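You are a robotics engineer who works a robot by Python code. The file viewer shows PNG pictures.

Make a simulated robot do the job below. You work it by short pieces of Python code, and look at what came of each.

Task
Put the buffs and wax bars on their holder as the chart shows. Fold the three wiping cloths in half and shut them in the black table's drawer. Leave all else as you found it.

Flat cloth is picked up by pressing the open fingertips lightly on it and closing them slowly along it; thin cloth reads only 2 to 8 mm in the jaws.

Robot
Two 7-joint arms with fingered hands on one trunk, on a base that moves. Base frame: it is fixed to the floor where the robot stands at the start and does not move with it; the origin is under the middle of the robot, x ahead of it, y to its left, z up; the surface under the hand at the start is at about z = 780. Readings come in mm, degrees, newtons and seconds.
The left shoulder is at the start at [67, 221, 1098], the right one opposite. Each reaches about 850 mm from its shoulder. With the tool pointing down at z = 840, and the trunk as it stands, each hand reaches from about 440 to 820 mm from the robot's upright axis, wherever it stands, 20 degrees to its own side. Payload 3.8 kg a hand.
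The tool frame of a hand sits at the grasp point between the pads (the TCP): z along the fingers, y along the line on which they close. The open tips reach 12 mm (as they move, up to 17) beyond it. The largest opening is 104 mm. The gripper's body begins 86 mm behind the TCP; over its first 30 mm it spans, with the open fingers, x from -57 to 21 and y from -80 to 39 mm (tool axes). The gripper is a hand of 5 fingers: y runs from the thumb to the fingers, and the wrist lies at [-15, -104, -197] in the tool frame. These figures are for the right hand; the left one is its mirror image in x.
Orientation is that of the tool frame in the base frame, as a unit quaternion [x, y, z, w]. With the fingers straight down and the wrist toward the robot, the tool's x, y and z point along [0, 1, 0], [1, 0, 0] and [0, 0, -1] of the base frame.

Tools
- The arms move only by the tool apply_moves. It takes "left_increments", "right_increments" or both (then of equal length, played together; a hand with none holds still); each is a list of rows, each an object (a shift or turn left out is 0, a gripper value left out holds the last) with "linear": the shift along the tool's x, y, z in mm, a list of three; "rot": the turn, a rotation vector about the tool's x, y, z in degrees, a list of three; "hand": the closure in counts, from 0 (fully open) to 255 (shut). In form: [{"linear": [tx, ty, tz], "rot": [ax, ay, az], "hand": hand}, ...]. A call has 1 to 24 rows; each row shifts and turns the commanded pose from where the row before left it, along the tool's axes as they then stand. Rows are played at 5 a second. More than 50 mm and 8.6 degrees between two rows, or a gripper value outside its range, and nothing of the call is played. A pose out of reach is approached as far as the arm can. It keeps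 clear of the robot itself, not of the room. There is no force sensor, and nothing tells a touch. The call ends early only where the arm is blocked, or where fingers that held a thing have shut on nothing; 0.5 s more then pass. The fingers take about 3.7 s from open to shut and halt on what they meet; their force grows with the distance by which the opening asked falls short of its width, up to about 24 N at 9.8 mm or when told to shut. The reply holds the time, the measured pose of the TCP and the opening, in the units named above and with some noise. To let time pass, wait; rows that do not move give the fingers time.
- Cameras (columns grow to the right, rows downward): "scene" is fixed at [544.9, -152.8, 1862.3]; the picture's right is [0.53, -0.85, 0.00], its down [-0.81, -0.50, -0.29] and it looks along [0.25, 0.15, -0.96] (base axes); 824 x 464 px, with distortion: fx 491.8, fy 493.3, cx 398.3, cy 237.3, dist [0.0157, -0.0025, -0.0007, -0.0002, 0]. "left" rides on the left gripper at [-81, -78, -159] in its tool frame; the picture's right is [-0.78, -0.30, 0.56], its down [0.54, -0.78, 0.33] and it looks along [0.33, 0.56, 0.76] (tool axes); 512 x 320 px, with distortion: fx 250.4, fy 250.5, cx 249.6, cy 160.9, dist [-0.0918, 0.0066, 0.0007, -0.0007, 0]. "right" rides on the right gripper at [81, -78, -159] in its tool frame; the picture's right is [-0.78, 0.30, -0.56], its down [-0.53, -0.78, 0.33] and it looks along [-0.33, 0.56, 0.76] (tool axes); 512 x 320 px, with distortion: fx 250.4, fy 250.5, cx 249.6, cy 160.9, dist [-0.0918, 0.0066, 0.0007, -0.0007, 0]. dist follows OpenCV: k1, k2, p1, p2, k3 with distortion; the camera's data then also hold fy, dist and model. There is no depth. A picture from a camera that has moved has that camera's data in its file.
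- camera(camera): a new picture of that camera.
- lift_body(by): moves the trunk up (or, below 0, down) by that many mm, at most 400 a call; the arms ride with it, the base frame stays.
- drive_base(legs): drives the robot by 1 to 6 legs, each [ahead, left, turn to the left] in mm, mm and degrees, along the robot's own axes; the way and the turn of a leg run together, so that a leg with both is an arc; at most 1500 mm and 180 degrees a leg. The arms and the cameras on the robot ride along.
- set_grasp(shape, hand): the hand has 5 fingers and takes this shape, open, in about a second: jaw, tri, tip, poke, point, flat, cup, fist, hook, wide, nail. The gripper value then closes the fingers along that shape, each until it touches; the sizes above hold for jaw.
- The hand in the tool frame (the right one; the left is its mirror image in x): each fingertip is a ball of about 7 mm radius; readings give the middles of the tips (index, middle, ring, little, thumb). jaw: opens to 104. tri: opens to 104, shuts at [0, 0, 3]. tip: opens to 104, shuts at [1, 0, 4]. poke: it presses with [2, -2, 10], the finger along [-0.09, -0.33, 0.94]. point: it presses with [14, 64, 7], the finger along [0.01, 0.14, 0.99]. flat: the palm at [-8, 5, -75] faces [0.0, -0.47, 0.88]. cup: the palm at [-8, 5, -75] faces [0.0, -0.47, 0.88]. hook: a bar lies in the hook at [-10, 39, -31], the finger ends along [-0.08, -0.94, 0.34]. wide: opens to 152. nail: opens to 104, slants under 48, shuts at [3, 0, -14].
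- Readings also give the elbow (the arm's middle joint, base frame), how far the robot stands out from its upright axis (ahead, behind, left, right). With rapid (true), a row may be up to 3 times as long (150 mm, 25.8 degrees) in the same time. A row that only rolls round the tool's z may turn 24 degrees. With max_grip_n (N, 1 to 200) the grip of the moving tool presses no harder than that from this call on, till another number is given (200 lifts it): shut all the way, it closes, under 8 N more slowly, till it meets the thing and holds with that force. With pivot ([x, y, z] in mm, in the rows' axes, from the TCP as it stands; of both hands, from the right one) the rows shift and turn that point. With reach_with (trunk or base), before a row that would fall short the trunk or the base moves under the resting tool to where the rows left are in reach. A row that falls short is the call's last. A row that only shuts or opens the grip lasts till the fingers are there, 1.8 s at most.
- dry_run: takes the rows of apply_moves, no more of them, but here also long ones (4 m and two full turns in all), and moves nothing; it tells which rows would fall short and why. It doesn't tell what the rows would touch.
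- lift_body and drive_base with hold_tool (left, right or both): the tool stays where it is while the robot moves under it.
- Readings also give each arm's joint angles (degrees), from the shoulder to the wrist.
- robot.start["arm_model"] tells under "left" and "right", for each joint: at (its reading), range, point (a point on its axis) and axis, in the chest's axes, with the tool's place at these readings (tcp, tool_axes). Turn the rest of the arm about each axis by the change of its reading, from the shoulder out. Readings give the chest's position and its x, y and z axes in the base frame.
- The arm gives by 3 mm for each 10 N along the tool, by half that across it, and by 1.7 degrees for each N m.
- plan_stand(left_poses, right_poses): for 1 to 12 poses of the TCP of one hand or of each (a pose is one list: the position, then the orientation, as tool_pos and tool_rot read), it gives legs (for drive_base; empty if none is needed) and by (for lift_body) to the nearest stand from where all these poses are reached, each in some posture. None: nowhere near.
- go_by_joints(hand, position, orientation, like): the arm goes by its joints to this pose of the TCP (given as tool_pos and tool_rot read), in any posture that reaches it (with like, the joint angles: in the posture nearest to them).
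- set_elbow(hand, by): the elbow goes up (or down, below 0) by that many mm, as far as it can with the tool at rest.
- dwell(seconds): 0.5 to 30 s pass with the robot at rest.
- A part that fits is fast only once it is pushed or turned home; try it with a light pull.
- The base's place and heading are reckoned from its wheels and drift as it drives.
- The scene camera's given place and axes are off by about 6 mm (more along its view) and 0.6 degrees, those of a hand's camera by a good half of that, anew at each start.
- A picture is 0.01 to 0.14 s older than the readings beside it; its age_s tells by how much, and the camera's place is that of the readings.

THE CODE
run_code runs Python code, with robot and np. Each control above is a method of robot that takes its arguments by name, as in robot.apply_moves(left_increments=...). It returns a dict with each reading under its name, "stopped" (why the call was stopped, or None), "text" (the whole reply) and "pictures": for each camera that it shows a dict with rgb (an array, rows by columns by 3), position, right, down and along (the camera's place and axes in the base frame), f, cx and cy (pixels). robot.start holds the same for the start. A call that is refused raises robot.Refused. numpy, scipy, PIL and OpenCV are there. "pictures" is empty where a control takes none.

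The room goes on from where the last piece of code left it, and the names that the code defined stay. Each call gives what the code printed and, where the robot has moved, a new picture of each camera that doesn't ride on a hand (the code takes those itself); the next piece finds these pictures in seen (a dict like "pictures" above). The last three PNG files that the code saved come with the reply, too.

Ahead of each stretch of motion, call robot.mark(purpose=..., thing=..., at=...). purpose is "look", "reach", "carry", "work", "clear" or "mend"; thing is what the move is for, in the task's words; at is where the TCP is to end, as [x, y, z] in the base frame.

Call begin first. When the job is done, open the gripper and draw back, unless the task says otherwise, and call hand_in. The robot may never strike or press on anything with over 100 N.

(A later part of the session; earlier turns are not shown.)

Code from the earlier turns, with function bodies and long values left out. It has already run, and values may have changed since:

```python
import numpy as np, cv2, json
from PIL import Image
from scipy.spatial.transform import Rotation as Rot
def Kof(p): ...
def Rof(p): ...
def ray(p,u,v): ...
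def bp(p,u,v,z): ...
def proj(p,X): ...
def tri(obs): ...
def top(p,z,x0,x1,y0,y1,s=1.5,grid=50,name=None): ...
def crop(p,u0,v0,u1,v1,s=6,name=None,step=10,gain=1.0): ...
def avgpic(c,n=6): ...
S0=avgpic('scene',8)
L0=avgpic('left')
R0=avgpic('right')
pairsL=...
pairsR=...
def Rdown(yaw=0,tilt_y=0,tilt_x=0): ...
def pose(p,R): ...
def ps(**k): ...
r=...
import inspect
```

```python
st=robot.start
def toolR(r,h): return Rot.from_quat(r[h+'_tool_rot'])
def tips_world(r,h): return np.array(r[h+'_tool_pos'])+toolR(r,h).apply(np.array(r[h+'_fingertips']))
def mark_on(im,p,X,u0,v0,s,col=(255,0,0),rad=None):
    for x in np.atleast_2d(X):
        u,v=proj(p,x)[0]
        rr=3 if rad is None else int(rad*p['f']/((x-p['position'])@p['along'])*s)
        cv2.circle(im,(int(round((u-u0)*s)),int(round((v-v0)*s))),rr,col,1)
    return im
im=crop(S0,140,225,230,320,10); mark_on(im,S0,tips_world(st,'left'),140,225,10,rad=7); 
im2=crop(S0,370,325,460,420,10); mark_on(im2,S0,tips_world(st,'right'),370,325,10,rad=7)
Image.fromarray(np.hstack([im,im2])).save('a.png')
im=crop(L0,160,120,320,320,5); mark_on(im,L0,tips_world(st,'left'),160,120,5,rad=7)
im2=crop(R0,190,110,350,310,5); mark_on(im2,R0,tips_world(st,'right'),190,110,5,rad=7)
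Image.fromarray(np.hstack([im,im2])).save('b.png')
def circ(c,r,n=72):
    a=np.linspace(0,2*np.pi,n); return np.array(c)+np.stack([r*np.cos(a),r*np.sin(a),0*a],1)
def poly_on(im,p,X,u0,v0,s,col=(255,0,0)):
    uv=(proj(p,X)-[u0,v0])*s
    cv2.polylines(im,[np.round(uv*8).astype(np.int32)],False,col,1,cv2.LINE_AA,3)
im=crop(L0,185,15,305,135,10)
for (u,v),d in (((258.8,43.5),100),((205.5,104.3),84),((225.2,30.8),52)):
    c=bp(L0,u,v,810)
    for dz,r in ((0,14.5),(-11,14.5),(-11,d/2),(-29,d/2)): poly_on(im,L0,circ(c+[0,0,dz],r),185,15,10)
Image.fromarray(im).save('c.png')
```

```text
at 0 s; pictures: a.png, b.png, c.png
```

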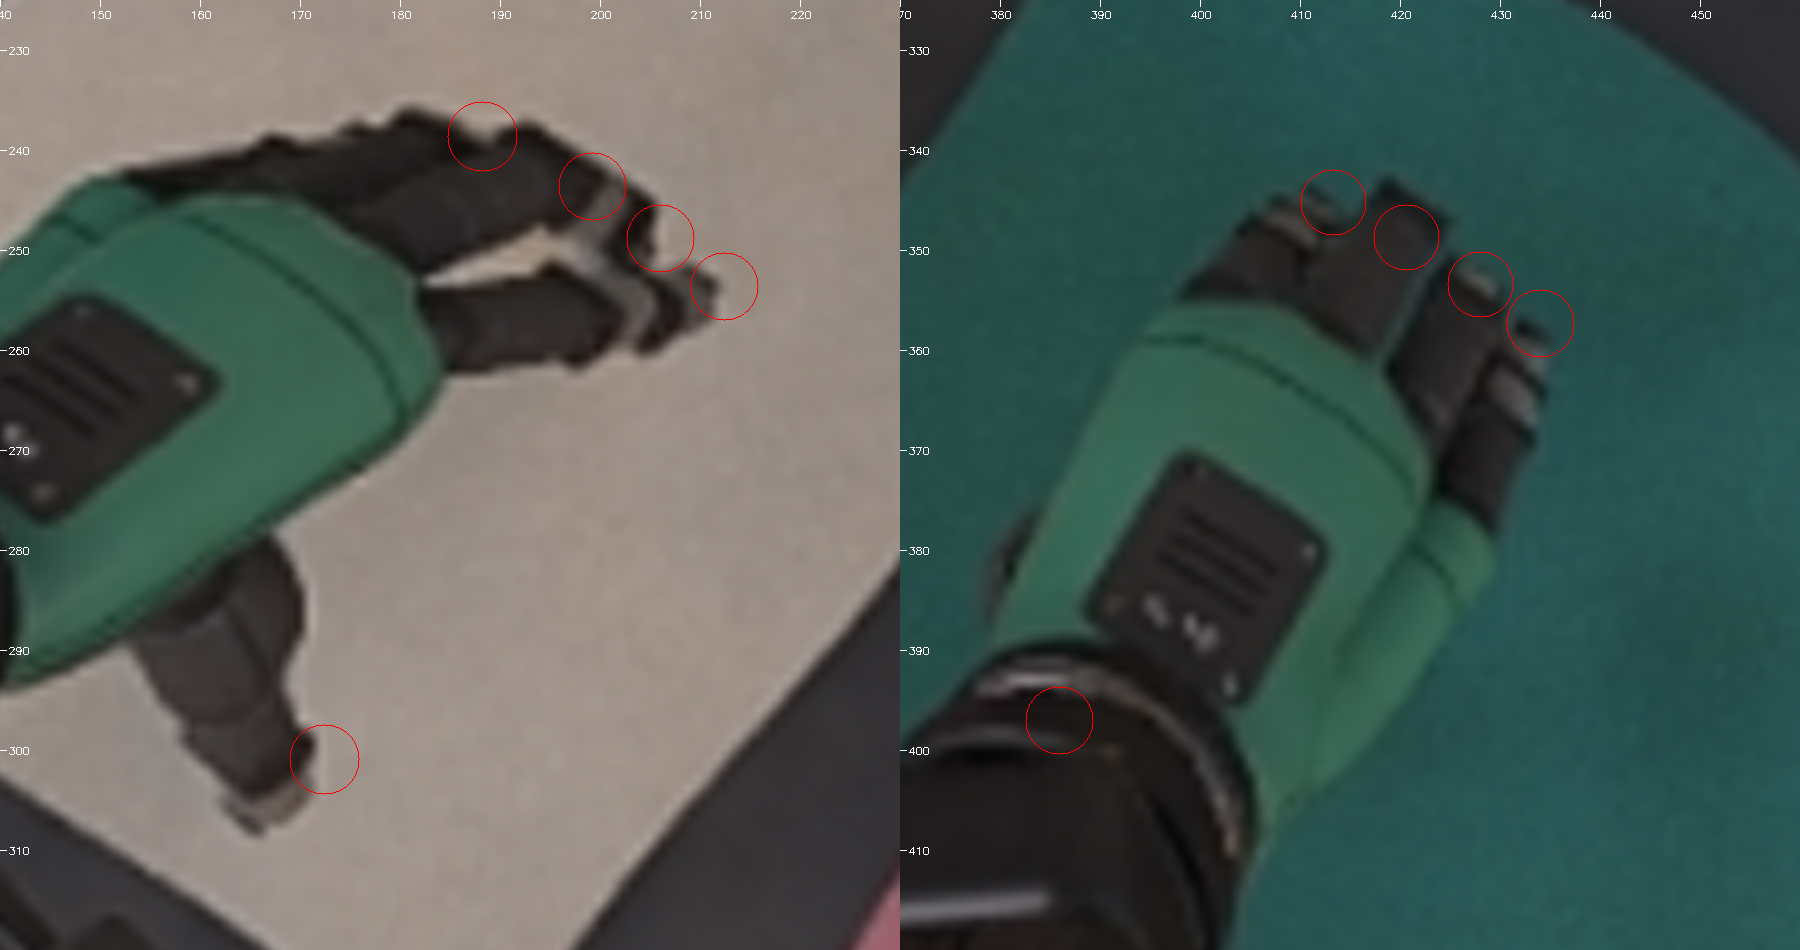

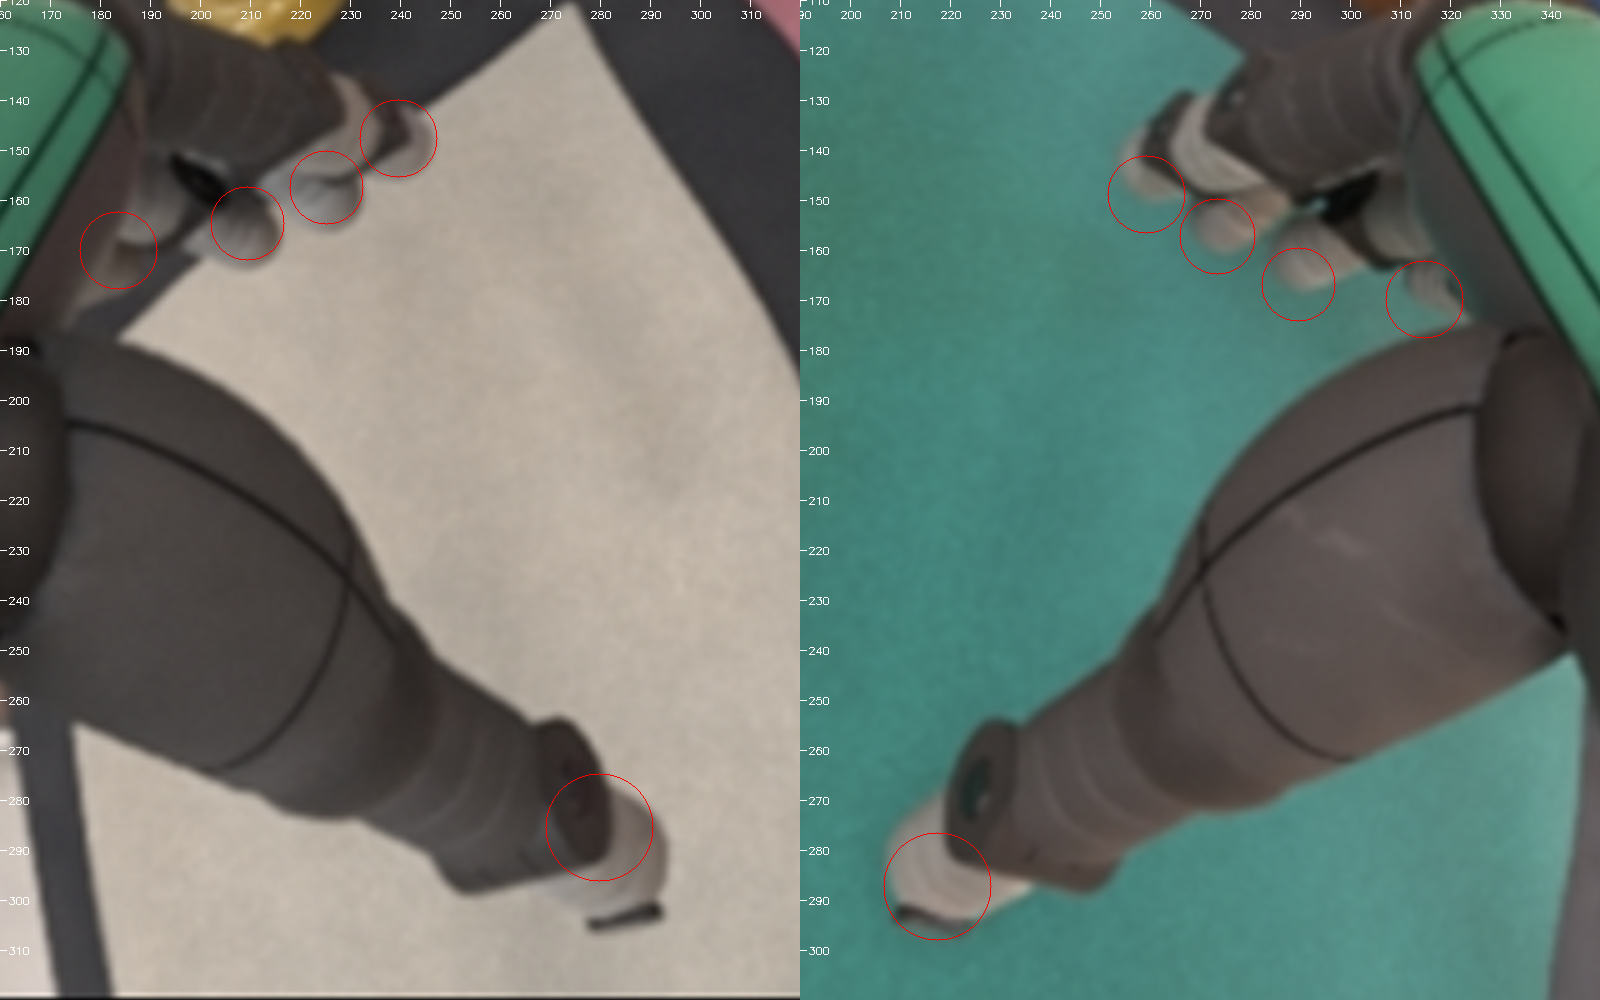

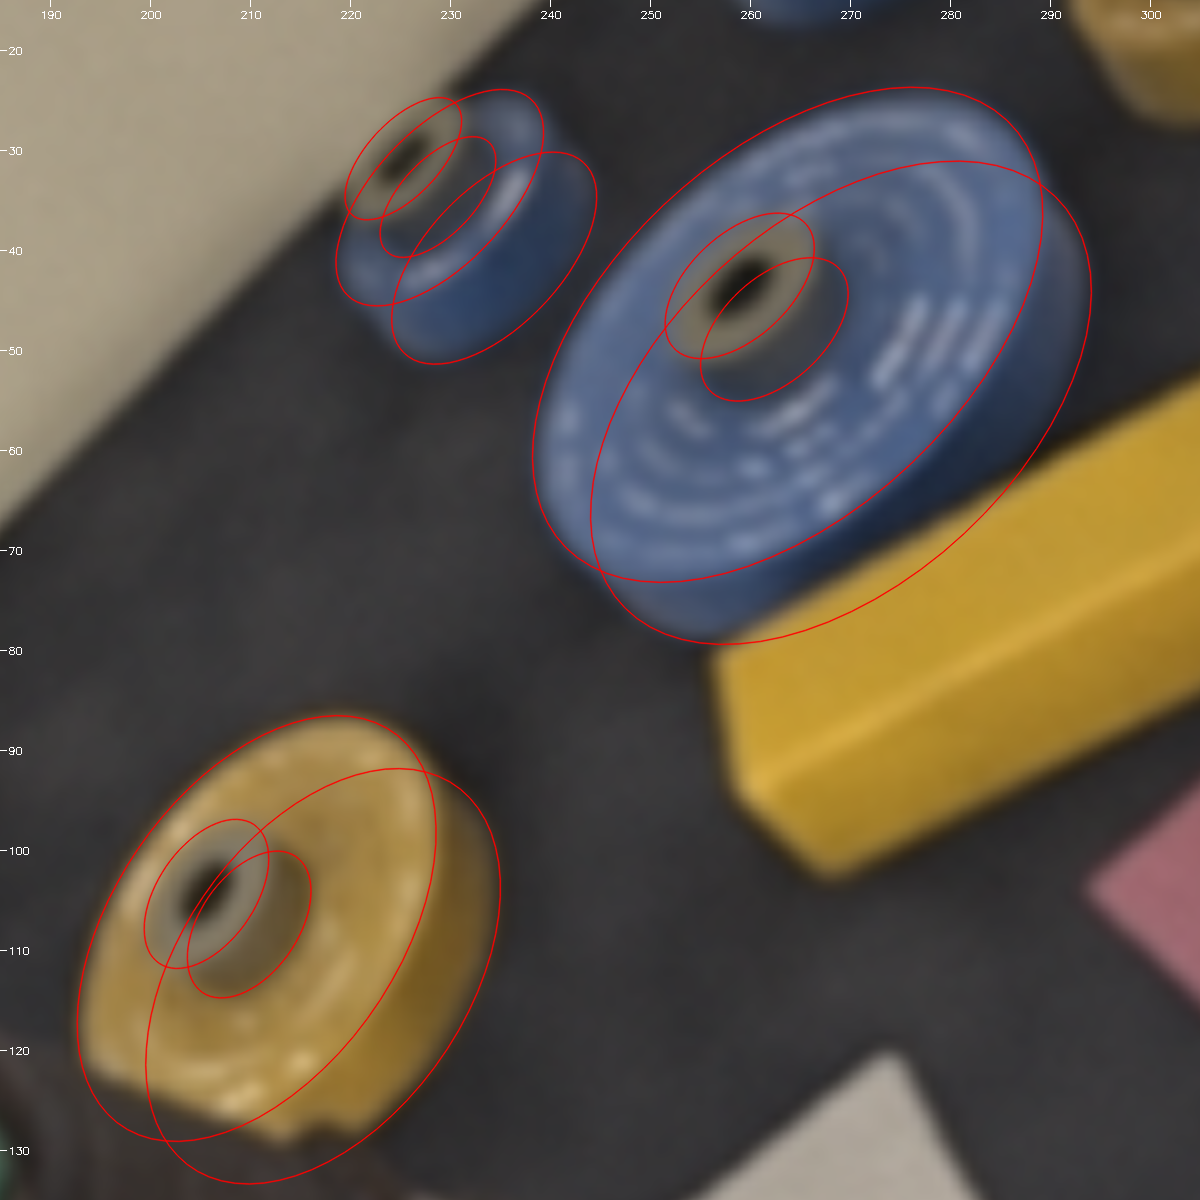

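```python
from scipy.optimize import least_squares
AM=robot.start['arm_model']
def _rod(a,t):
    a=np.array(a,float); a/=np.linalg.norm(a); K=np.array([[0,-a[2],a[1]],[a[2],0,-a[0]],[-a[1],a[0],0]])
    return np.eye(3)+np.sin(t)*K+(1-np.cos(t))*K@K
def fk(h,q):
    m=AM[h]; R=np.eye(3); t=np.zeros(3); pts=[]; axs=[]
    for i in range(7):
        p=np.array(m['point'][i]); pts.append(R@p+t); axs.append(R@np.array(m['axis'][i]))
        Ri=_rod(m['axis'][i],np.radians(q[i]-m['at'][i])); t=t+R@(p-Ri@p); R=R@Ri
    return R@np.array(m['tcp'])+t, R@np.array(m['tool_axes']).T, np.array(pts), np.array(axs)
def ik(h,p,R,chest,q0=None,iters=80):
    cp,cR=chest; pl=cR.T@(np.array(p,float)-cp); Rl=cR.T@R.as_matrix()
    rg=np.array(AM[h]['range']); lo=rg[:,0]+3; hi=rg[:,1]-3
    q=np.array(AM[h]['at'] if q0 is None else q0,float)
    for it in range(iters):
        t,Rt,pts,axs=fk(h,q)
        e=np.r_[pl-t,200*Rot.from_matrix(Rl@Rt.T).as_rotvec()]
        if np.linalg.norm(e)<0.3: break
        J=np.vstack([np.cross(axs,t-pts).T,200*axs.T])
        for k in range(3):
            dq=J.T@np.linalg.solve(J@J.T+100*np.eye(6),e); dq=np.degrees(dq); dq*=min(1,12/np.abs(dq).max())
            bad=((q+dq<lo)&(q<=lo+1e-6))|((q+dq>hi)&(q>=hi-1e-6))
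            if not bad.any(): break
            J[:,bad]=0
        q=np.clip(q+dq,lo,hi)
    return q,np.linalg.norm(e),cR@pts[3]+cp
def chest_of(r): return np.array(r['chest position']),np.array(r['chest axes']).T
def wrist(h,p,R): return np.array(p)+R.apply([15 if h=='left' else -15,-104,-197])
ch=chest_of(st)
for e in (2,10,20,30,40,60): 
    q=np.array(AM['right']['at']); q[3]=e; pts=fk('right',q)[2]; print(e,np.linalg.norm(pts[5]-pts[1]))
def rel(p0,R0,p1,R1):
    return {'linear':[float(x) for x in R0.inv().apply(np.array(p1,float)-p0)],'rot':[float(x) for x in np.degrees((R0.inv()*R1).as_rotvec())]}
p0=np.array(st['right_tool_pos']);R0_=toolR(st,'right')
for x in (740,770,800):
  for z in (800,960):
    r=robot.dry_run(right_increments=[rel(p0,R0_,[x,-221,z],Rdown(0))]); print(x,z,r['text'][:400]); print('   ',ik('right',[x,-221,z],Rdown(0),ch))
```

```text
2 620.8681559235112
10 622.7318933833083
20 620.8096415975666
30 614.1785170112411
40 602.8895085997366
60 566.7205731580983
740 800 every row is in reach
right fingertips at the last pose, as now bent (base frame): [[798.0, -215.0, 797.0], [799.0, -232.0, 796.0], [799.0, -249.0, 800.0], [797.0, -264.0, 819.0], [681.0, -221.0, 798.0]]
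    (array([ 70. ,  21.7, -41.2,  54.7,  34.3, -62.8,  18.8]), np.float64(0.006640389780728538), array([ 315.8, -310.7,  971.6]))
740 960 every row is in reach
right fingertips at the last pose, as now bent (base frame): [[798.0, -215.0, 957.0], [799.0, -232.0, 956.0], [799.0, -249.0, 960.0], [797.0, -264.0, 979.0], [681.0, -221.0, 958.0]]
    (array([ 83.9,  21.6, -38.2,  57.5,  37.2, -79.7,  16.9]), np.float64(0.08693422859481786), array([ 338.7, -311.7, 1036.1]))
770 800 every row is in reach
right fingertips at the last pose, as now bent (base frame): [[828.0, -215.0, 797.0], [829.0, -232.0, 796.0], [829.0, -249.0, 800.0], [827.0, -264.0, 819.0], [711.0, -221.0, 798.0]]
    (array([ 77.5,  14.5, -41.4,  36.5,  35.5, -56.7,  12.4]), np.float64(0.12416516258175833), array([ 338.5, -275.1, 1001.6]))
770 960 every row is in reach
right fingertips at the last pose, as now bent (base frame): [[828.0, -215.0, 957.0], [829.0, -232.0, 956.0], [829.0, -249.0, 960.0], [827.0, -264.0, 979.0], [711.0, -221.0, 958.0]]
    (array([ 90.5,  15.4, -39. ,  40.6,  36.8, -73.5,  11.6]), np.float64(0.03411535174857704), array([ 352.2, -280.5, 1066.3]))
800 800 right hand would fall short: row 1 (row 1: the arm is stretched; short by 15.0 mm and 0.0 degrees; the last pose is in reach with the trunk moved by -150.0 mm; with reach_with the robot looks for a place from which the rows are in reach)
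right fingertips at the last pose, as now bent (base frame): [[858.0, -215.0, 797.0], [859.0, -232.0, 796.0], [859.0, -249.0, 800.0], [857.0, -264.0, 819.0], [741
    (array([ 90. ,   3. , -47.1,   5. ,  45.7, -44.2,   1.1]), np.float64(13.786324604576391), array([ 353.4, -238.7, 1038.2]))
800 960 right hand would fall short: row 1 (row 1: the arm is stretched; short by 10.0 mm and 0.0 degrees; the last pose is in reach with the trunk moved by -50.0 mm; with reach_with the robot looks for a place from which the rows are in reach)
right fingertips at the last pose, as now bent (base frame): [[858.0, -215.0, 957.0], [859.0, -232.0, 956.0], [859.0, -249.0, 960.0], [857.0, -264.0, 979.0], [741.
    (array([104.6,   3. , -40.8,   5. ,  40.3, -59.3,   0.4]), np.float64(8.171537202974822), array([ 359.1, -238.3, 1112.2]))
at 0 s; pictures: scene
```

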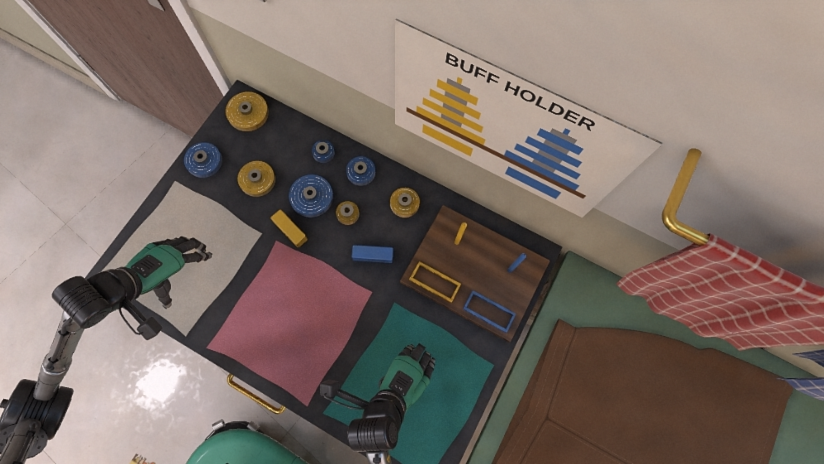

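```python
for p,y in (([900,-300,960],-40),([950,-200,960],-30),([980,0,960],-15),([1000,100,960],-10),([930,221,960],0),([887,-226,960],-34),([1000,-100,960],-25),([906,512,810],33)):
    r=robot.plan_stand(left_poses=[pose(p,Rdown(y))]); print(p,r['legs'],r['by'])
r=robot.plan_stand(left_poses=[pose([906,512,810],Rdown(33)),pose([887,-226,960],Rdown(-34))]); print(r['legs'],r['by'])
print(tri([(S0,567,251),(R0,365,70)]))
def chest_at(bx,by,hd):
    Rz=Rot.from_euler('z',hd,degrees=True).as_matrix(); return np.array([bx,by,0])+Rz@np.array([30,1.5,1105.4]),Rz@ch[1]
for stand in ((175,-25,-22),(160,0,-30),(150,0,-30)):
    c=chest_at(*stand); sh=c[0]+c[1]@np.array([39.7,221,0]); print(stand,sh)
    for nm,p in dict(Y1=(906,512,812),B2=(742,520,812),Yp=(880,-96,975),Bp=(887,-226,975),Bp2=(887,-226,860),B4=(914,290,812)).items():
        yaw=np.degrees(np.arctan2(p[1]-sh[1],p[0]-sh[0]))
        print('  ',nm,round(yaw),*ik('left',p,Rdown(yaw),c))
    print('   bar',*ik('left',(783,-231,820),Rdown(2.5),c))
```

```text
[900, -300, 960] [[150.0, -75.0, 0.0], [0.0, 0.0, -60.0]] 0.0
[950, -200, 960] [[150.0, -75.0, 0.0], [0.0, 0.0, -60.0]] 0.0
[980, 0, 960] [[150.0, 0.0, 0.0], [0.0, 0.0, -60.0]] 0.0
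[1000, 100, 960] [[150.0, 0.0, 0.0], [0.0, 0.0, -60.0]] 0.0
[930, 221, 960] [[150.0, 75.0, 0.0], [0.0, 0.0, -30.0]] -100.0
[887, -226, 960] [[150.0, 0.0, 0.0], [0.0, 0.0, -60.0]] 0.0
[1000, -100, 960] [[150.0, -75.0, 0.0], [0.0, 0.0, -60.0]] 0.0
[906, 512, 810] [[225.0, 150.0, 0.0]] -100.0
[[150.0, 150.0, 0.0], [0.0, 0.0, -60.0]] -100.0
(array([1000.8, -316.2,  789. ]), [4.466004501058209, 4.466004501058062])
(175, -25, -22) [ 322.2  155.5 1097.5]
   Y1 31 [ 40.8  53.   20.7  50.5  22.6 -65.7  10.7] 0.16522973817669487 [510.6 337.7 965.5]
   B2 41 [  1.3  36.9  55.3  95.8  20.3 -82.7  18.6] 0.019372221641417924 [375.  344.1 879.2]
   Yp -24 [ 71.1  18.9 -22.8  80.2  26.5 -94.6  16.1] 0.03529963317739659 [590.4 137.4 979.9]
   Bp -34 [ 84.4   3.1 -29.5  52.7  26.3 -82.3  10.6] 0.01183187730283152 [ 589.    49.4 1036.8]
   Bp2 -34 [ 72.3   3.9 -30.3  54.5  22.8 -72.1  10.9] 0.09059695030379784 [572.4  60.1 977.6]
   B4 13 [ 33.5  40.6  12.3  81.   22.2 -77.1  17.4] 0.006312639232204853 [496.  295.5 907.1]
   bar [ 57.3  -0.9 -37.8  76.5  -5.2 -94.9  56.8] 0.004589742763047444 [523.   50.1 911.5]
(160, 0, -30) [ 330.9  158.2 1097.5]
   Y1 32 [ 26.1  55.3  36.1  55.   23.1 -67.3  12. ] 0.07272021427129792 [509.4 343.9 956.9]
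   B2 41 [ -4.1  33.2  65.9  98.   19.4 -83.7  18. ] 0.005344017413994314 [379.2 341.2 873.4]
   Yp -25 [ 68.3  25.3 -17.7  82.3  26.2 -95.7  16.3] 0.008282434436286366 [596.9 139.6 975.1]
   Bp -35 [ 82.6  10.4 -25.9  55.5  25.2 -83.8  10.7] 0.0619370184031481 [ 595.6   51.5 1029.4]
   Bp2 -35 [ 70.3  10.8 -25.8  57.1  22.2 -73.3  11.1] 0.018968198460492993 [578.3  63.8 971.1]
   B4 13 [ 24.3  43.   23.4  83.9  22.6 -77.9  18.4] 0.029178655692910175 [497.5 302.1 903.6]
   bar [ 56.4   4.5 -32.7  77.8  -5.7 -95.9  57.4] 0.03053882921163438 [528.8  52.2 908.7]
(150, 0, -30) [ 320.9  158.2 1097.5]
   Y1 31 [ 30.3  56.6  32.4  50.6  23.4 -65.6  11.2] 0.1701505528573129 [509.1 341.1 966.1]
   B2 41 [ -3.   34.6  64.8  96.   19.4 -83.1  17.7] 0.0050717450319722485 [376.8 342.8 876.5]
   Yp -24 [ 69.6  25.  -17.9  79.4  25.9 -94.5  15.6] 0.017419766664754012 [589.  136.2 980.2]
   Bp -34 [ 84.4   9.7 -25.9  51.5  24.9 -82.    9.8] 0.2663740710957535 [ 586.1   47.5 1038.1]
   Bp2 -34 [ 72.2  10.1 -25.7  53.1  22.2 -71.7  10.2] 0.05837192991465108 [570.5  58.6 979.7]
   B4 13 [ 26.9  43.5  21.8  80.8  22.5 -76.9  17.7] 0.05876421200000315 [495.7 298.7 908.3]
   bar [ 57.6   4.4 -32.3  75.6  -5.3 -94.5  56.9] 0.04615626797449514 [521.9  50.2 913.2]
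at 0 s; pictures: scene
```

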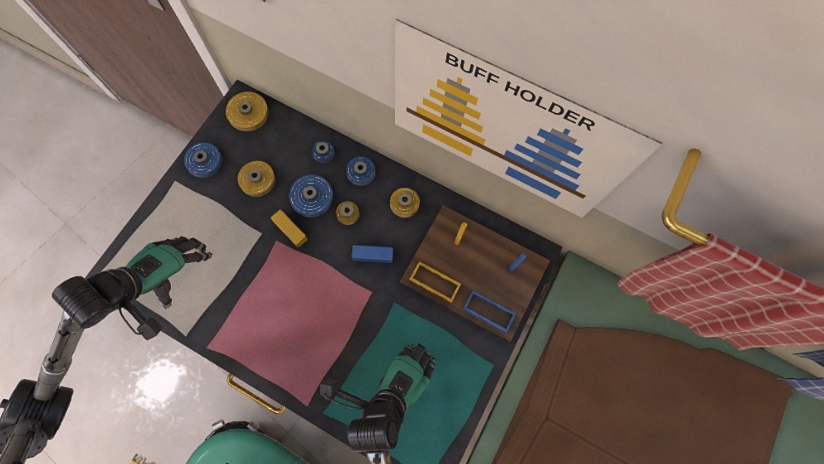

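```python
from scipy.spatial.transform import Slerp
from scipy.ndimage import gaussian_filter1d
LAST=robot.start
CMD={h:(np.array(LAST[h+'_tool_pos'],float),toolR(LAST,h)) for h in ('left','right')}
def brief(r,hs=('left','right')):
    s=f"t={r['clock']} stopped={r['stopped']}"
    for h in hs:
        p=np.array(r[h+'_tool_pos']); dR=np.degrees((toolR(r,h)*CMD[h][1].inv()).as_rotvec())
        s+=f"\n {h} pos {p} err {p-CMD[h][0]} rot err {dR} gap {r[h+'_finger_gap']} elbow {r[h+'_elbow']} q {r[h+'_joint angles']}"
    print(s)
def sync(r,hs=('left','right')):
    for h in hs: CMD[h]=(np.array(r[h+'_tool_pos'],float),toolR(r,h))
def plan(h,wps,v=42,w=7.5,blend=20,ease=2.0,n=None):
    """smooth timed poses through waypoints [(p,R),...] from the commanded pose"""
    Ps=[CMD[h][0]]+[np.array(p,float) for p,R in wps]; Rs=[CMD[h][1]]+[R for p,R in wps]
    L=[max(np.linalg.norm(Ps[i+1]-Ps[i]),np.degrees((Rs[i].inv()*Rs[i+1]).magnitude())*v/w,1e-3) for i in range(len(Ps)-1)]
    s=np.r_[0,np.cumsum(L)]; S=s[-1]; N=max(int(S),20); ss=np.linspace(0,S,N+1)
    Pd=np.stack([np.interp(ss,s,np.array(Ps)[:,k]) for k in range(3)],1)
    sl=Slerp(s,Rot.concatenate(Rs)); Q=sl(np.clip(ss,0,S)).as_quat()
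    for i in range(1,len(Q)):
        if Q[i]@Q[i-1]<0: Q[i]*=-1
    if len(wps)>1 and blend>0:
        def sm(A):
            k=min(N,int(3*blend)+1); B=np.vstack([2*A[0]-A[k:0:-1],A,2*A[-1]-A[-2:-k-2:-1]])
            return gaussian_filter1d(B,blend/2*N/S,axis=0)[k:-k]
        Pd=sm(Pd); Q=sm(Q)
    if n is None: n=int(np.ceil(S/v+ease))
    e=min(ease,n/2); tt=np.linspace(0,n,n*20+1); vel=np.minimum(1,np.minimum(tt,n-tt)/max(e,1e-6))+1e-9; c=np.cumsum(vel); c=(c-c[0])/(c[-1]-c[0])
    out=[]
    for i in range(1,n+1):
        x=c[i*20]*S
        out.append((np.array([np.interp(x,ss,Pd[:,k]) for k in range(3)]),Rot.from_quat([np.interp(x,ss,Q[:,k]) for k in range(4)])))
    out[-1]=(Ps[-1],Rs[-1]); return out
def rows_of(h,poses,grip=None):
    rows=[];p,R=CMD[h]
    for i,(p1,R1) in enumerate(poses):
        row=rel(p,R,p1,R1)
        g=grip[i] if isinstance(grip,(list,np.ndarray)) else (grip if i==0 else None)
        if g is not None: row['hand']=int(round(g))
        rows.append(row);p,R=p1,R1
    return rows
def play(left=None,right=None,gl=None,gr=None,quiet=False,**kw):
    global LAST
    d={}
    if left is not None: d['left']=(left,rows_of('left',left,gl))
    if right is not None: d['right']=(right,rows_of('right',right,gr))
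    n=len(next(iter(d.values()))[0]); k=int(np.ceil(n/24)); m=int(np.ceil(n/k))
    for i in range(0,n,m):
        r=robot.apply_moves(**{h+'_increments':d[h][1][i:i+m] for h in d},**kw); LAST=r
        for h in d: CMD[h]=d[h][0][min(i+m,n)-1]
        if r['stopped']:
            print('STOPPED',r['text']); brief(r,list(d)); sync(r,list(d)); return r
    if not quiet: brief(r,list(d))
    return r
def go(h,wps,grip=None,v=42,w=7.5,blend=20,ease=2.0,n=None,**kw):
    ps_=plan(h,wps,v,w,blend,ease,n)
    return play(**{h:ps_,('gl' if h=='left' else 'gr'):grip},**kw)
PICS={}
def snap(c,name,n=4):
    p=avgpic(c,n); PICS[name]=p; p['cam']=c; p['r']=LAST; return p
for nm,p,c in (('S0',S0,'scene'),('L0',L0,'left'),('R0',R0,'right')): p['cam']=c;p['r']=st;PICS[nm]=p
robot.mark(purpose='clear',thing='holder',at=[510,-215,920])
r=go('right',[([560,-160,880],Rdown(0)),([510,-215,920],Rdown(0))])
print(r['text'])
R1=snap('right','R1'); S1=snap('scene','S1')
Image.fromarray(R1['rgb']).resize((1024,640),Image.LANCZOS).save('a.png')
```

```text
t=1.6 stopped=None
 right pos [ 509.6 -214.8  919.9] err [-0.4  0.2 -0.1] rot err [ 0.1 -0.2 -0.2] gap 103.7 elbow [206.0, -435.0, 952.8] q [47.6, 49.6, -25.3, 125.5, 43.1, -95.6, 42.3]
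clock: 1.6
left_tool_pos: [511.0, 309.2, 904.9]
left_tool_rot: [0.705, 0.709, -0.003, -0.002]
left_finger_gap: 103.7
left_shape: jaw
left_fingertips: [[-6.4, 57.6, 3.0], [11.1, 58.8, 3.7], [27.7, 60.2, 0.2], [42.8, 56.4, -19.2], [0.1, -58.9, 1.8]]
left_joint angles: [30.6, 36.0, 3.6, 121.4, 35.8, -100.2, 15.8]
left_elbow: [171.9, 393.9, 885.0]
right_tool_pos: [509.6, -214.8, 919.9]
right_tool_rot: [0.708, 0.706, 0.002, 0.001]
right_finger_gap: 103.7
right_shape: jaw
right_fingertips: [[5.6, 57.0, 3.1], [-11.0, 58.9, 3.4], [-28.9, 58.5, 0.4], [-42.8, 56.4, -19.0], [0.1, -59.6, 2.4]]
right_joint angles: [47.6, 49.6, -25.3, 125.5, 43.1, -95.6, 42.3]
right_elbow: [206.0, -435.0, 952.8]
right joints allow a turn about the tool's z of: [140.0, -210.0]
trunk travel left (down, up): [-181.0, 276.0]
robot x, y, heading: [-2.5, -1.4, -0.1]
stands out: [590.0, 320.0, 470.0, 520.0]
chest position: [27.6, 0.3, 1105.3]
chest axes: [[0.9802, 0.0001, -0.1982], [-0.0001, 1.0, -0.0001], [0.1982, 0.0001, 0.9802]]
at 2 s; pictures: scene, a.png
```

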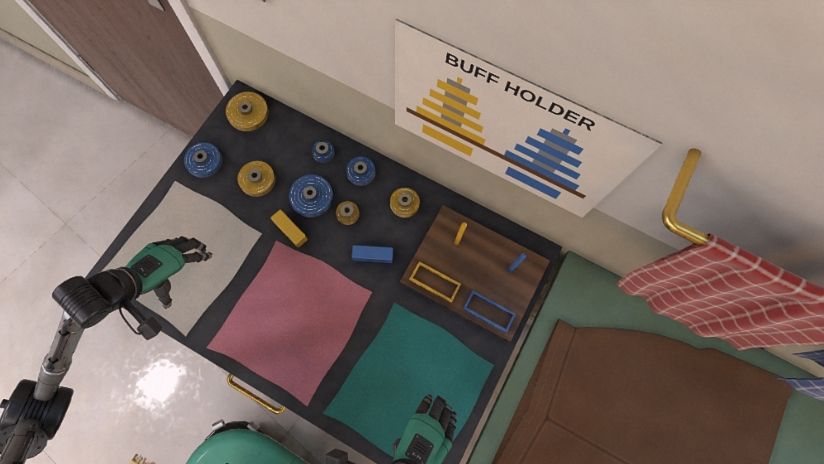

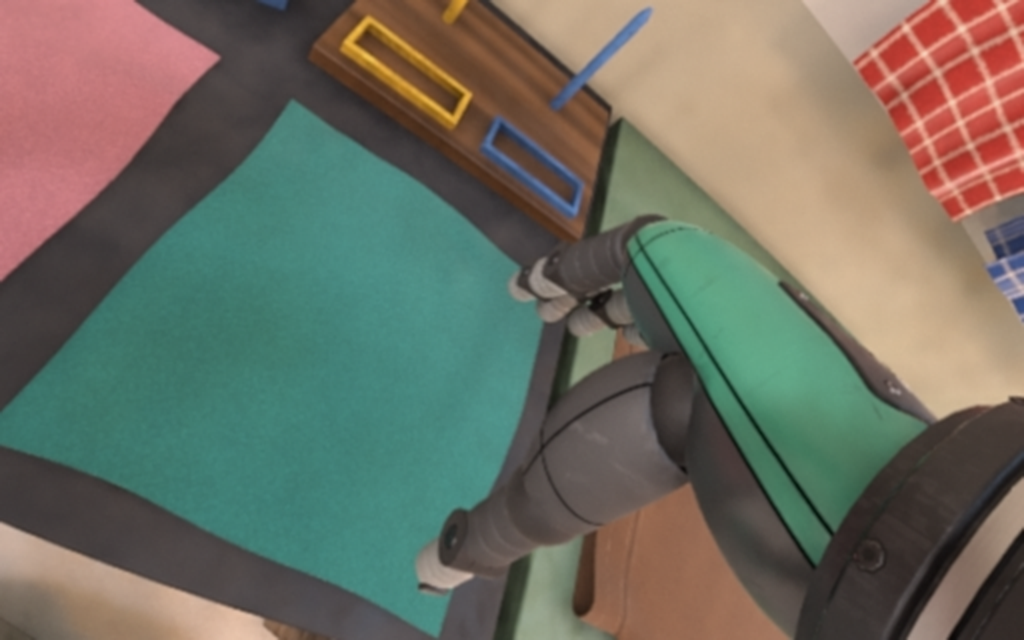

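```python
robot.mark(purpose='reach',thing='blue wax bar',at=[755,5,905])
r=robot.drive_base(legs=[[160,25,-30]]); LAST=r; print(r['text']); sync(r)
L1=snap('left','L1'); R2=snap('right','R2'); S2=snap('scene','S2')
Image.fromarray(L1['rgb']).resize((1536,960),Image.LANCZOS).save('a.png')
Image.fromarray(R2['rgb']).resize((1024,640),Image.LANCZOS).save('b.png')
```

```text
clock: 7.4
left_tool_pos: [749.9, 7.8, 905.7]
left_tool_rot: [0.86, 0.511, -0.002, -0.003]
left_finger_gap: 103.7
left_shape: jaw
left_fingertips: [[-6.4, 57.6, 3.0], [11.1, 58.8, 3.7], [27.7, 60.2, 0.2], [42.8, 56.4, -19.2], [0.1, -58.9, 1.8]]
left_joint angles: [30.6, 36.1, 3.6, 121.5, 35.8, -100.3, 15.8]
left_elbow: [493.9, 247.2, 885.0]
right_tool_pos: [495.5, -450.1, 919.7]
right_tool_rot: [0.862, 0.507, 0.001, 0.0]
right_finger_gap: 103.7
right_shape: jaw
right_fingertips: [[5.6, 57.0, 3.1], [-11.0, 58.9, 3.4], [-28.9, 58.5, 0.4], [-42.8, 56.4, -19.0], [0.1, -59.6, 2.4]]
right_joint angles: [47.7, 49.5, -25.4, 125.3, 43.1, -95.7, 42.3]
right_elbow: [123.9, -495.8, 953.2]
trunk travel left (down, up): [-181.0, 276.0]
robot x, y, heading: [152.0, -14.0, -29.1]
stands out: [590.0, 370.0, 470.0, 520.0]
chest position: [177.3, -28.9, 1105.3]
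chest axes: [[0.8579, -0.4741, -0.1979], [0.4837, 0.8752, 0.0003], [0.1731, -0.096, 0.9802]]
at 7 s; pictures: scene, a.png, b.png
```

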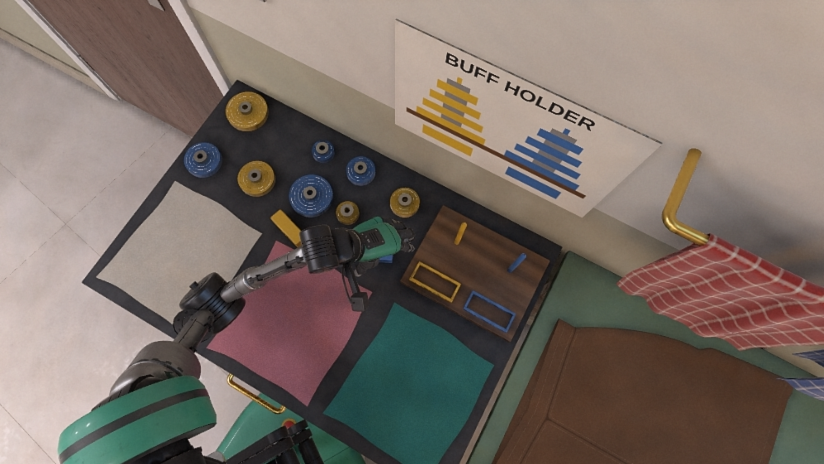

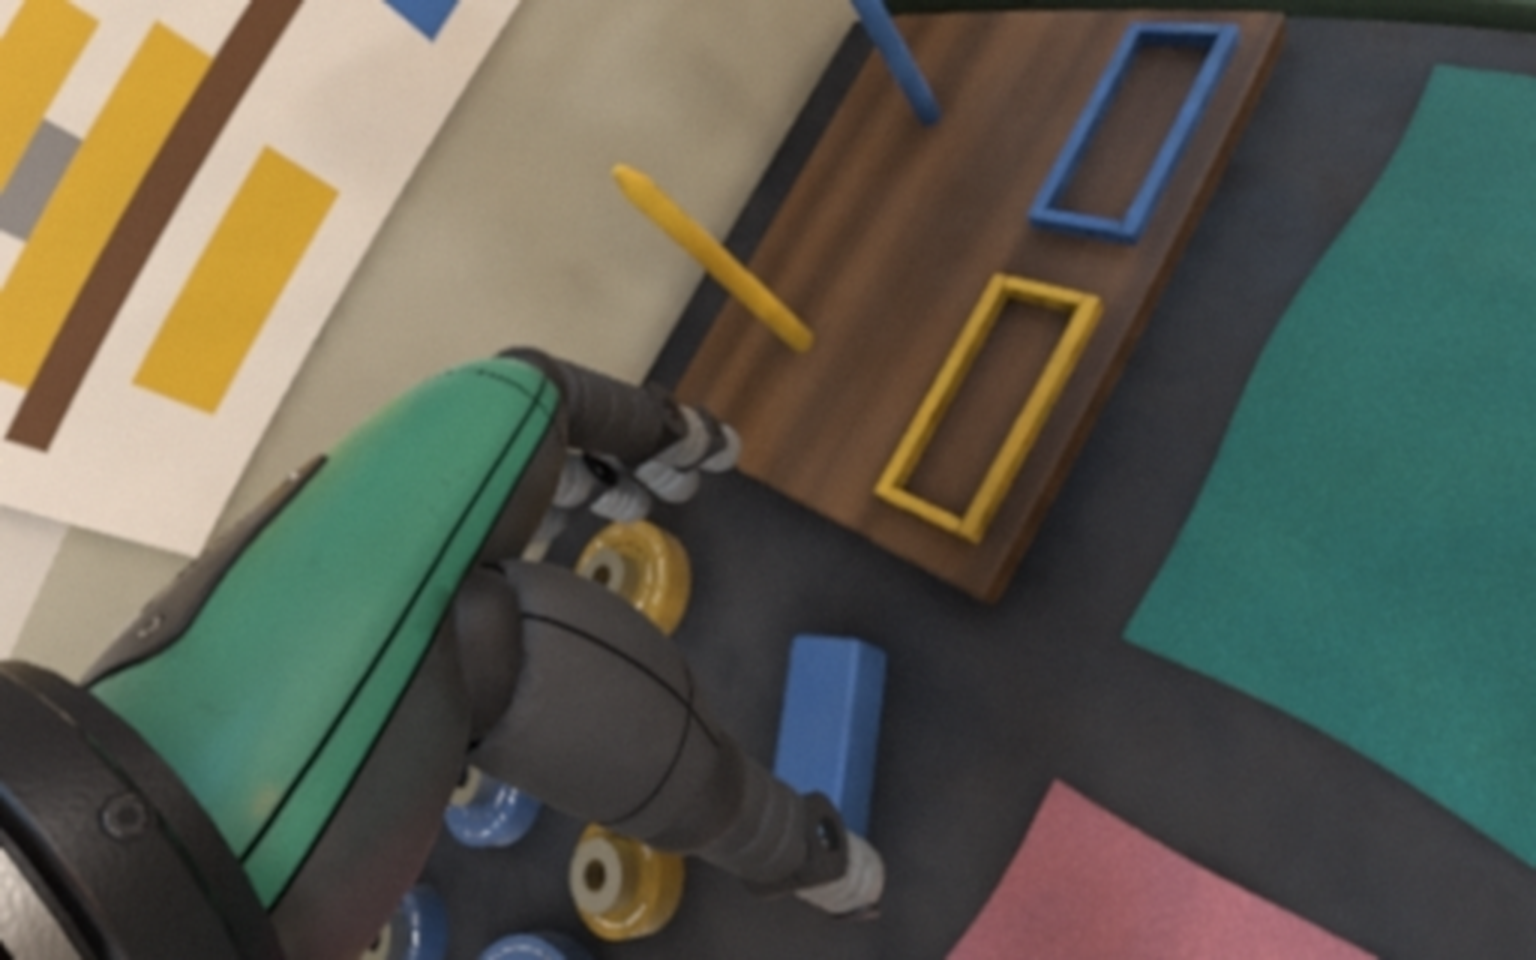

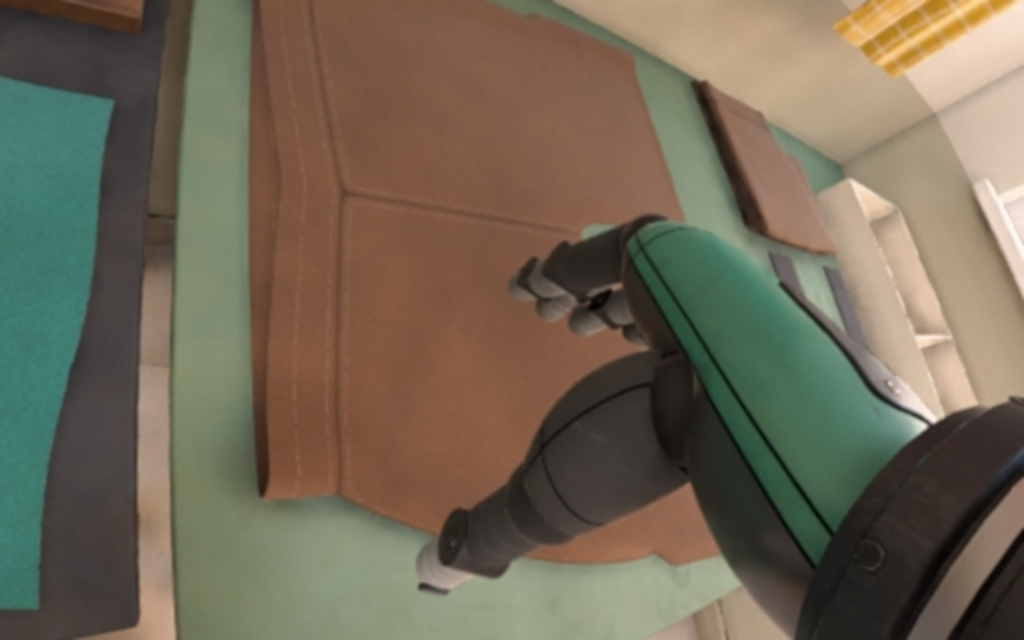

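```python
crop(L1,195,0,435,210,6,'a.png'); crop(L1,170,170,400,320,6,'b.png'); crop(R1,90,0,340,150,6,'c.png')
```

```text
at 7 s; pictures: a.png, b.png, c.png
```

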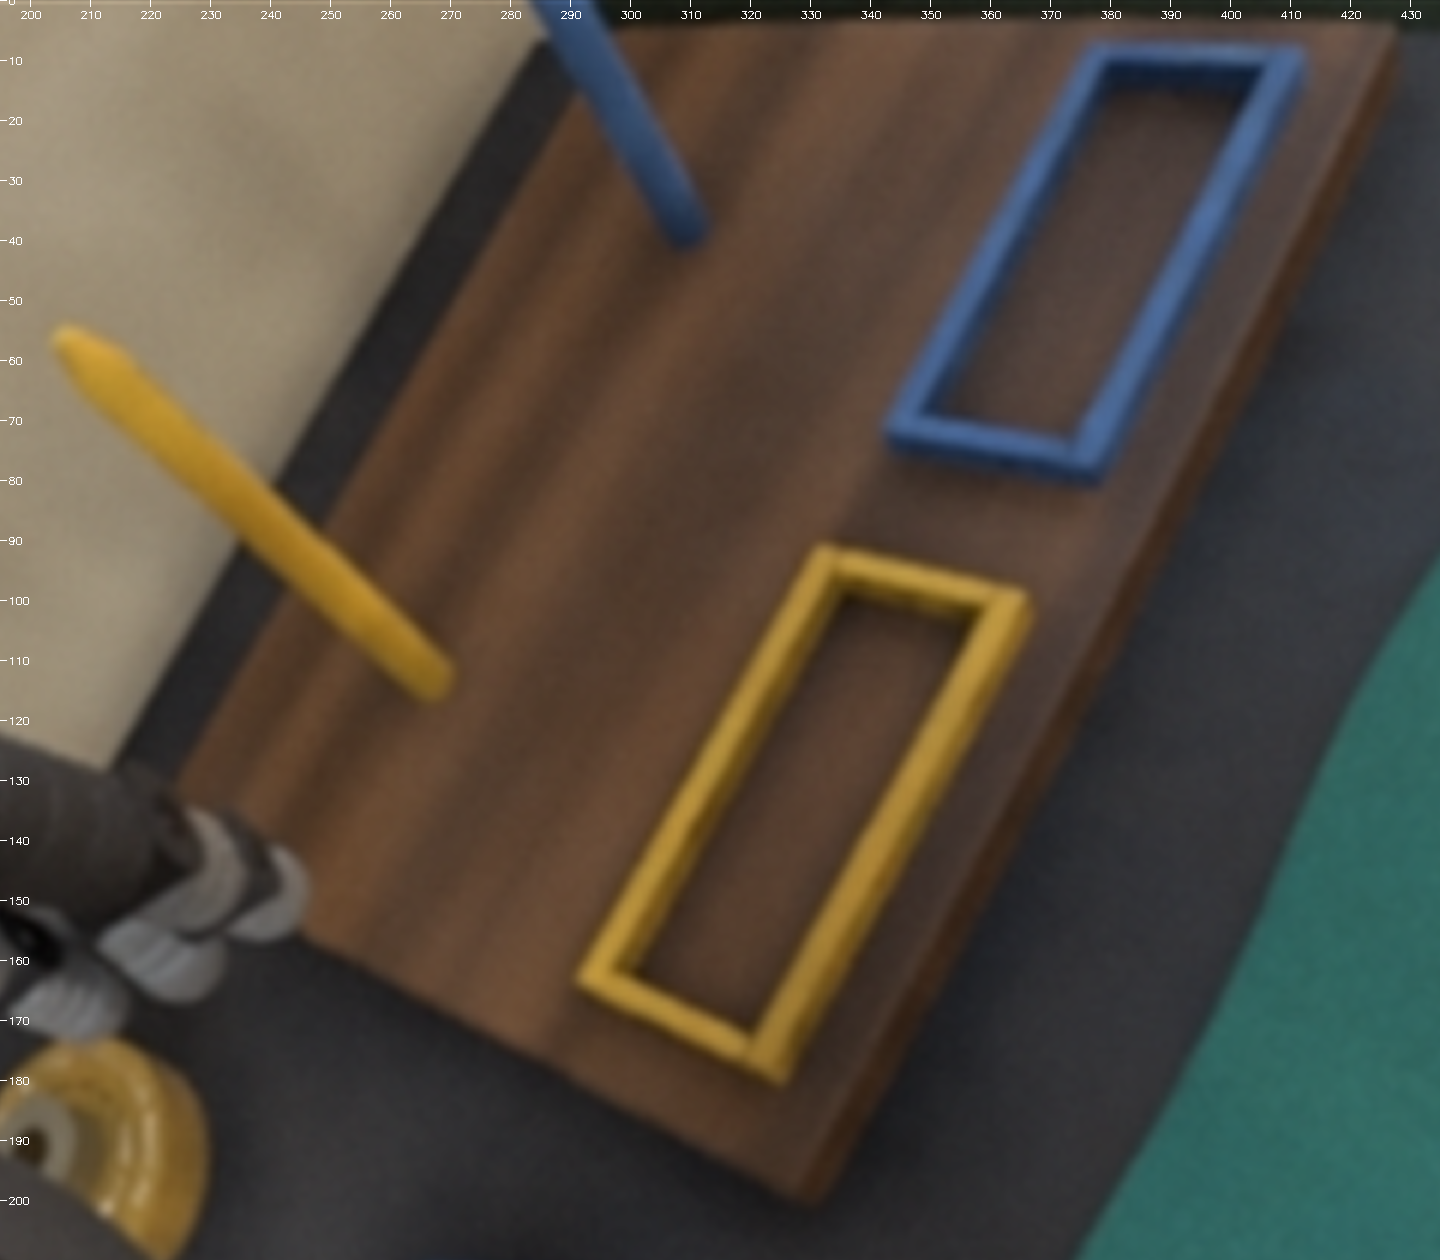

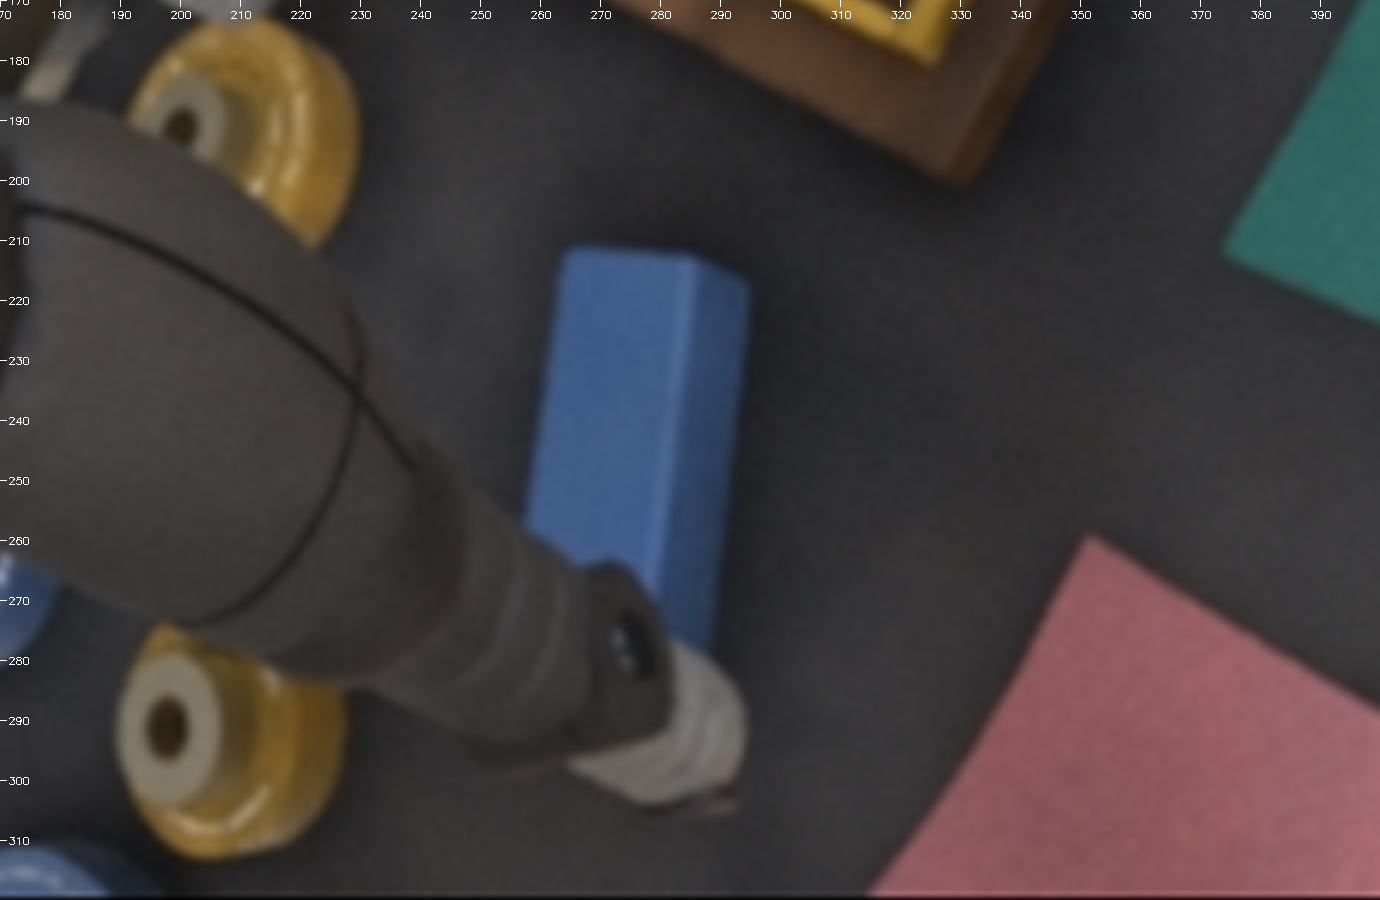

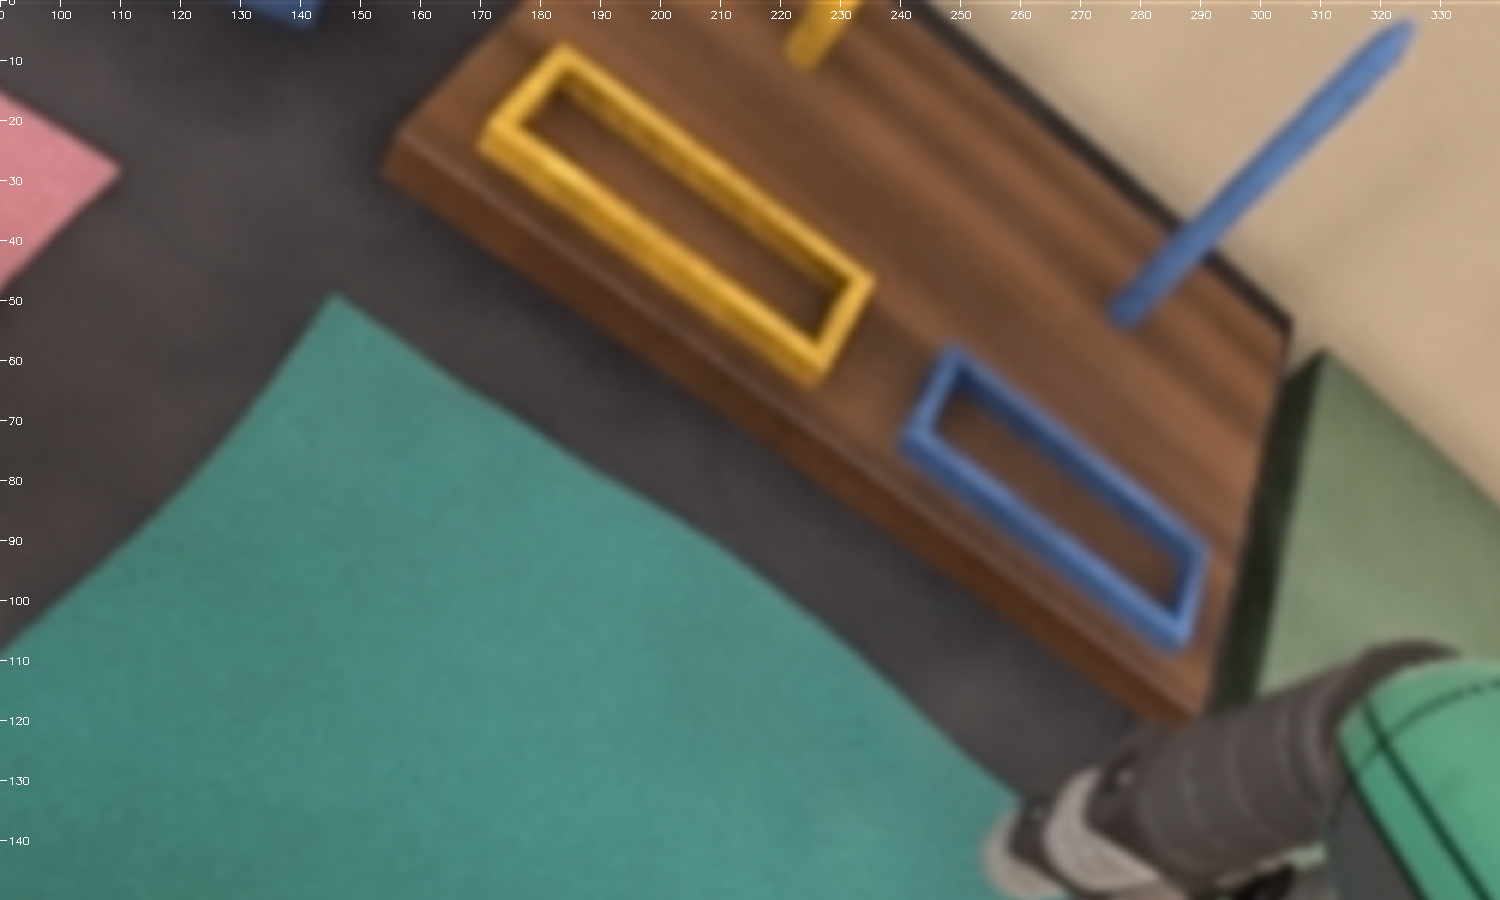

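```python
crop(S2,75,170,275,345,7,'a.png'); crop(S2,310,290,510,464,7,'b.png'); crop(S1,195,230,405,415,7,'c.png')
```

```text
at 7 s; pictures: a.png, b.png, c.png
```

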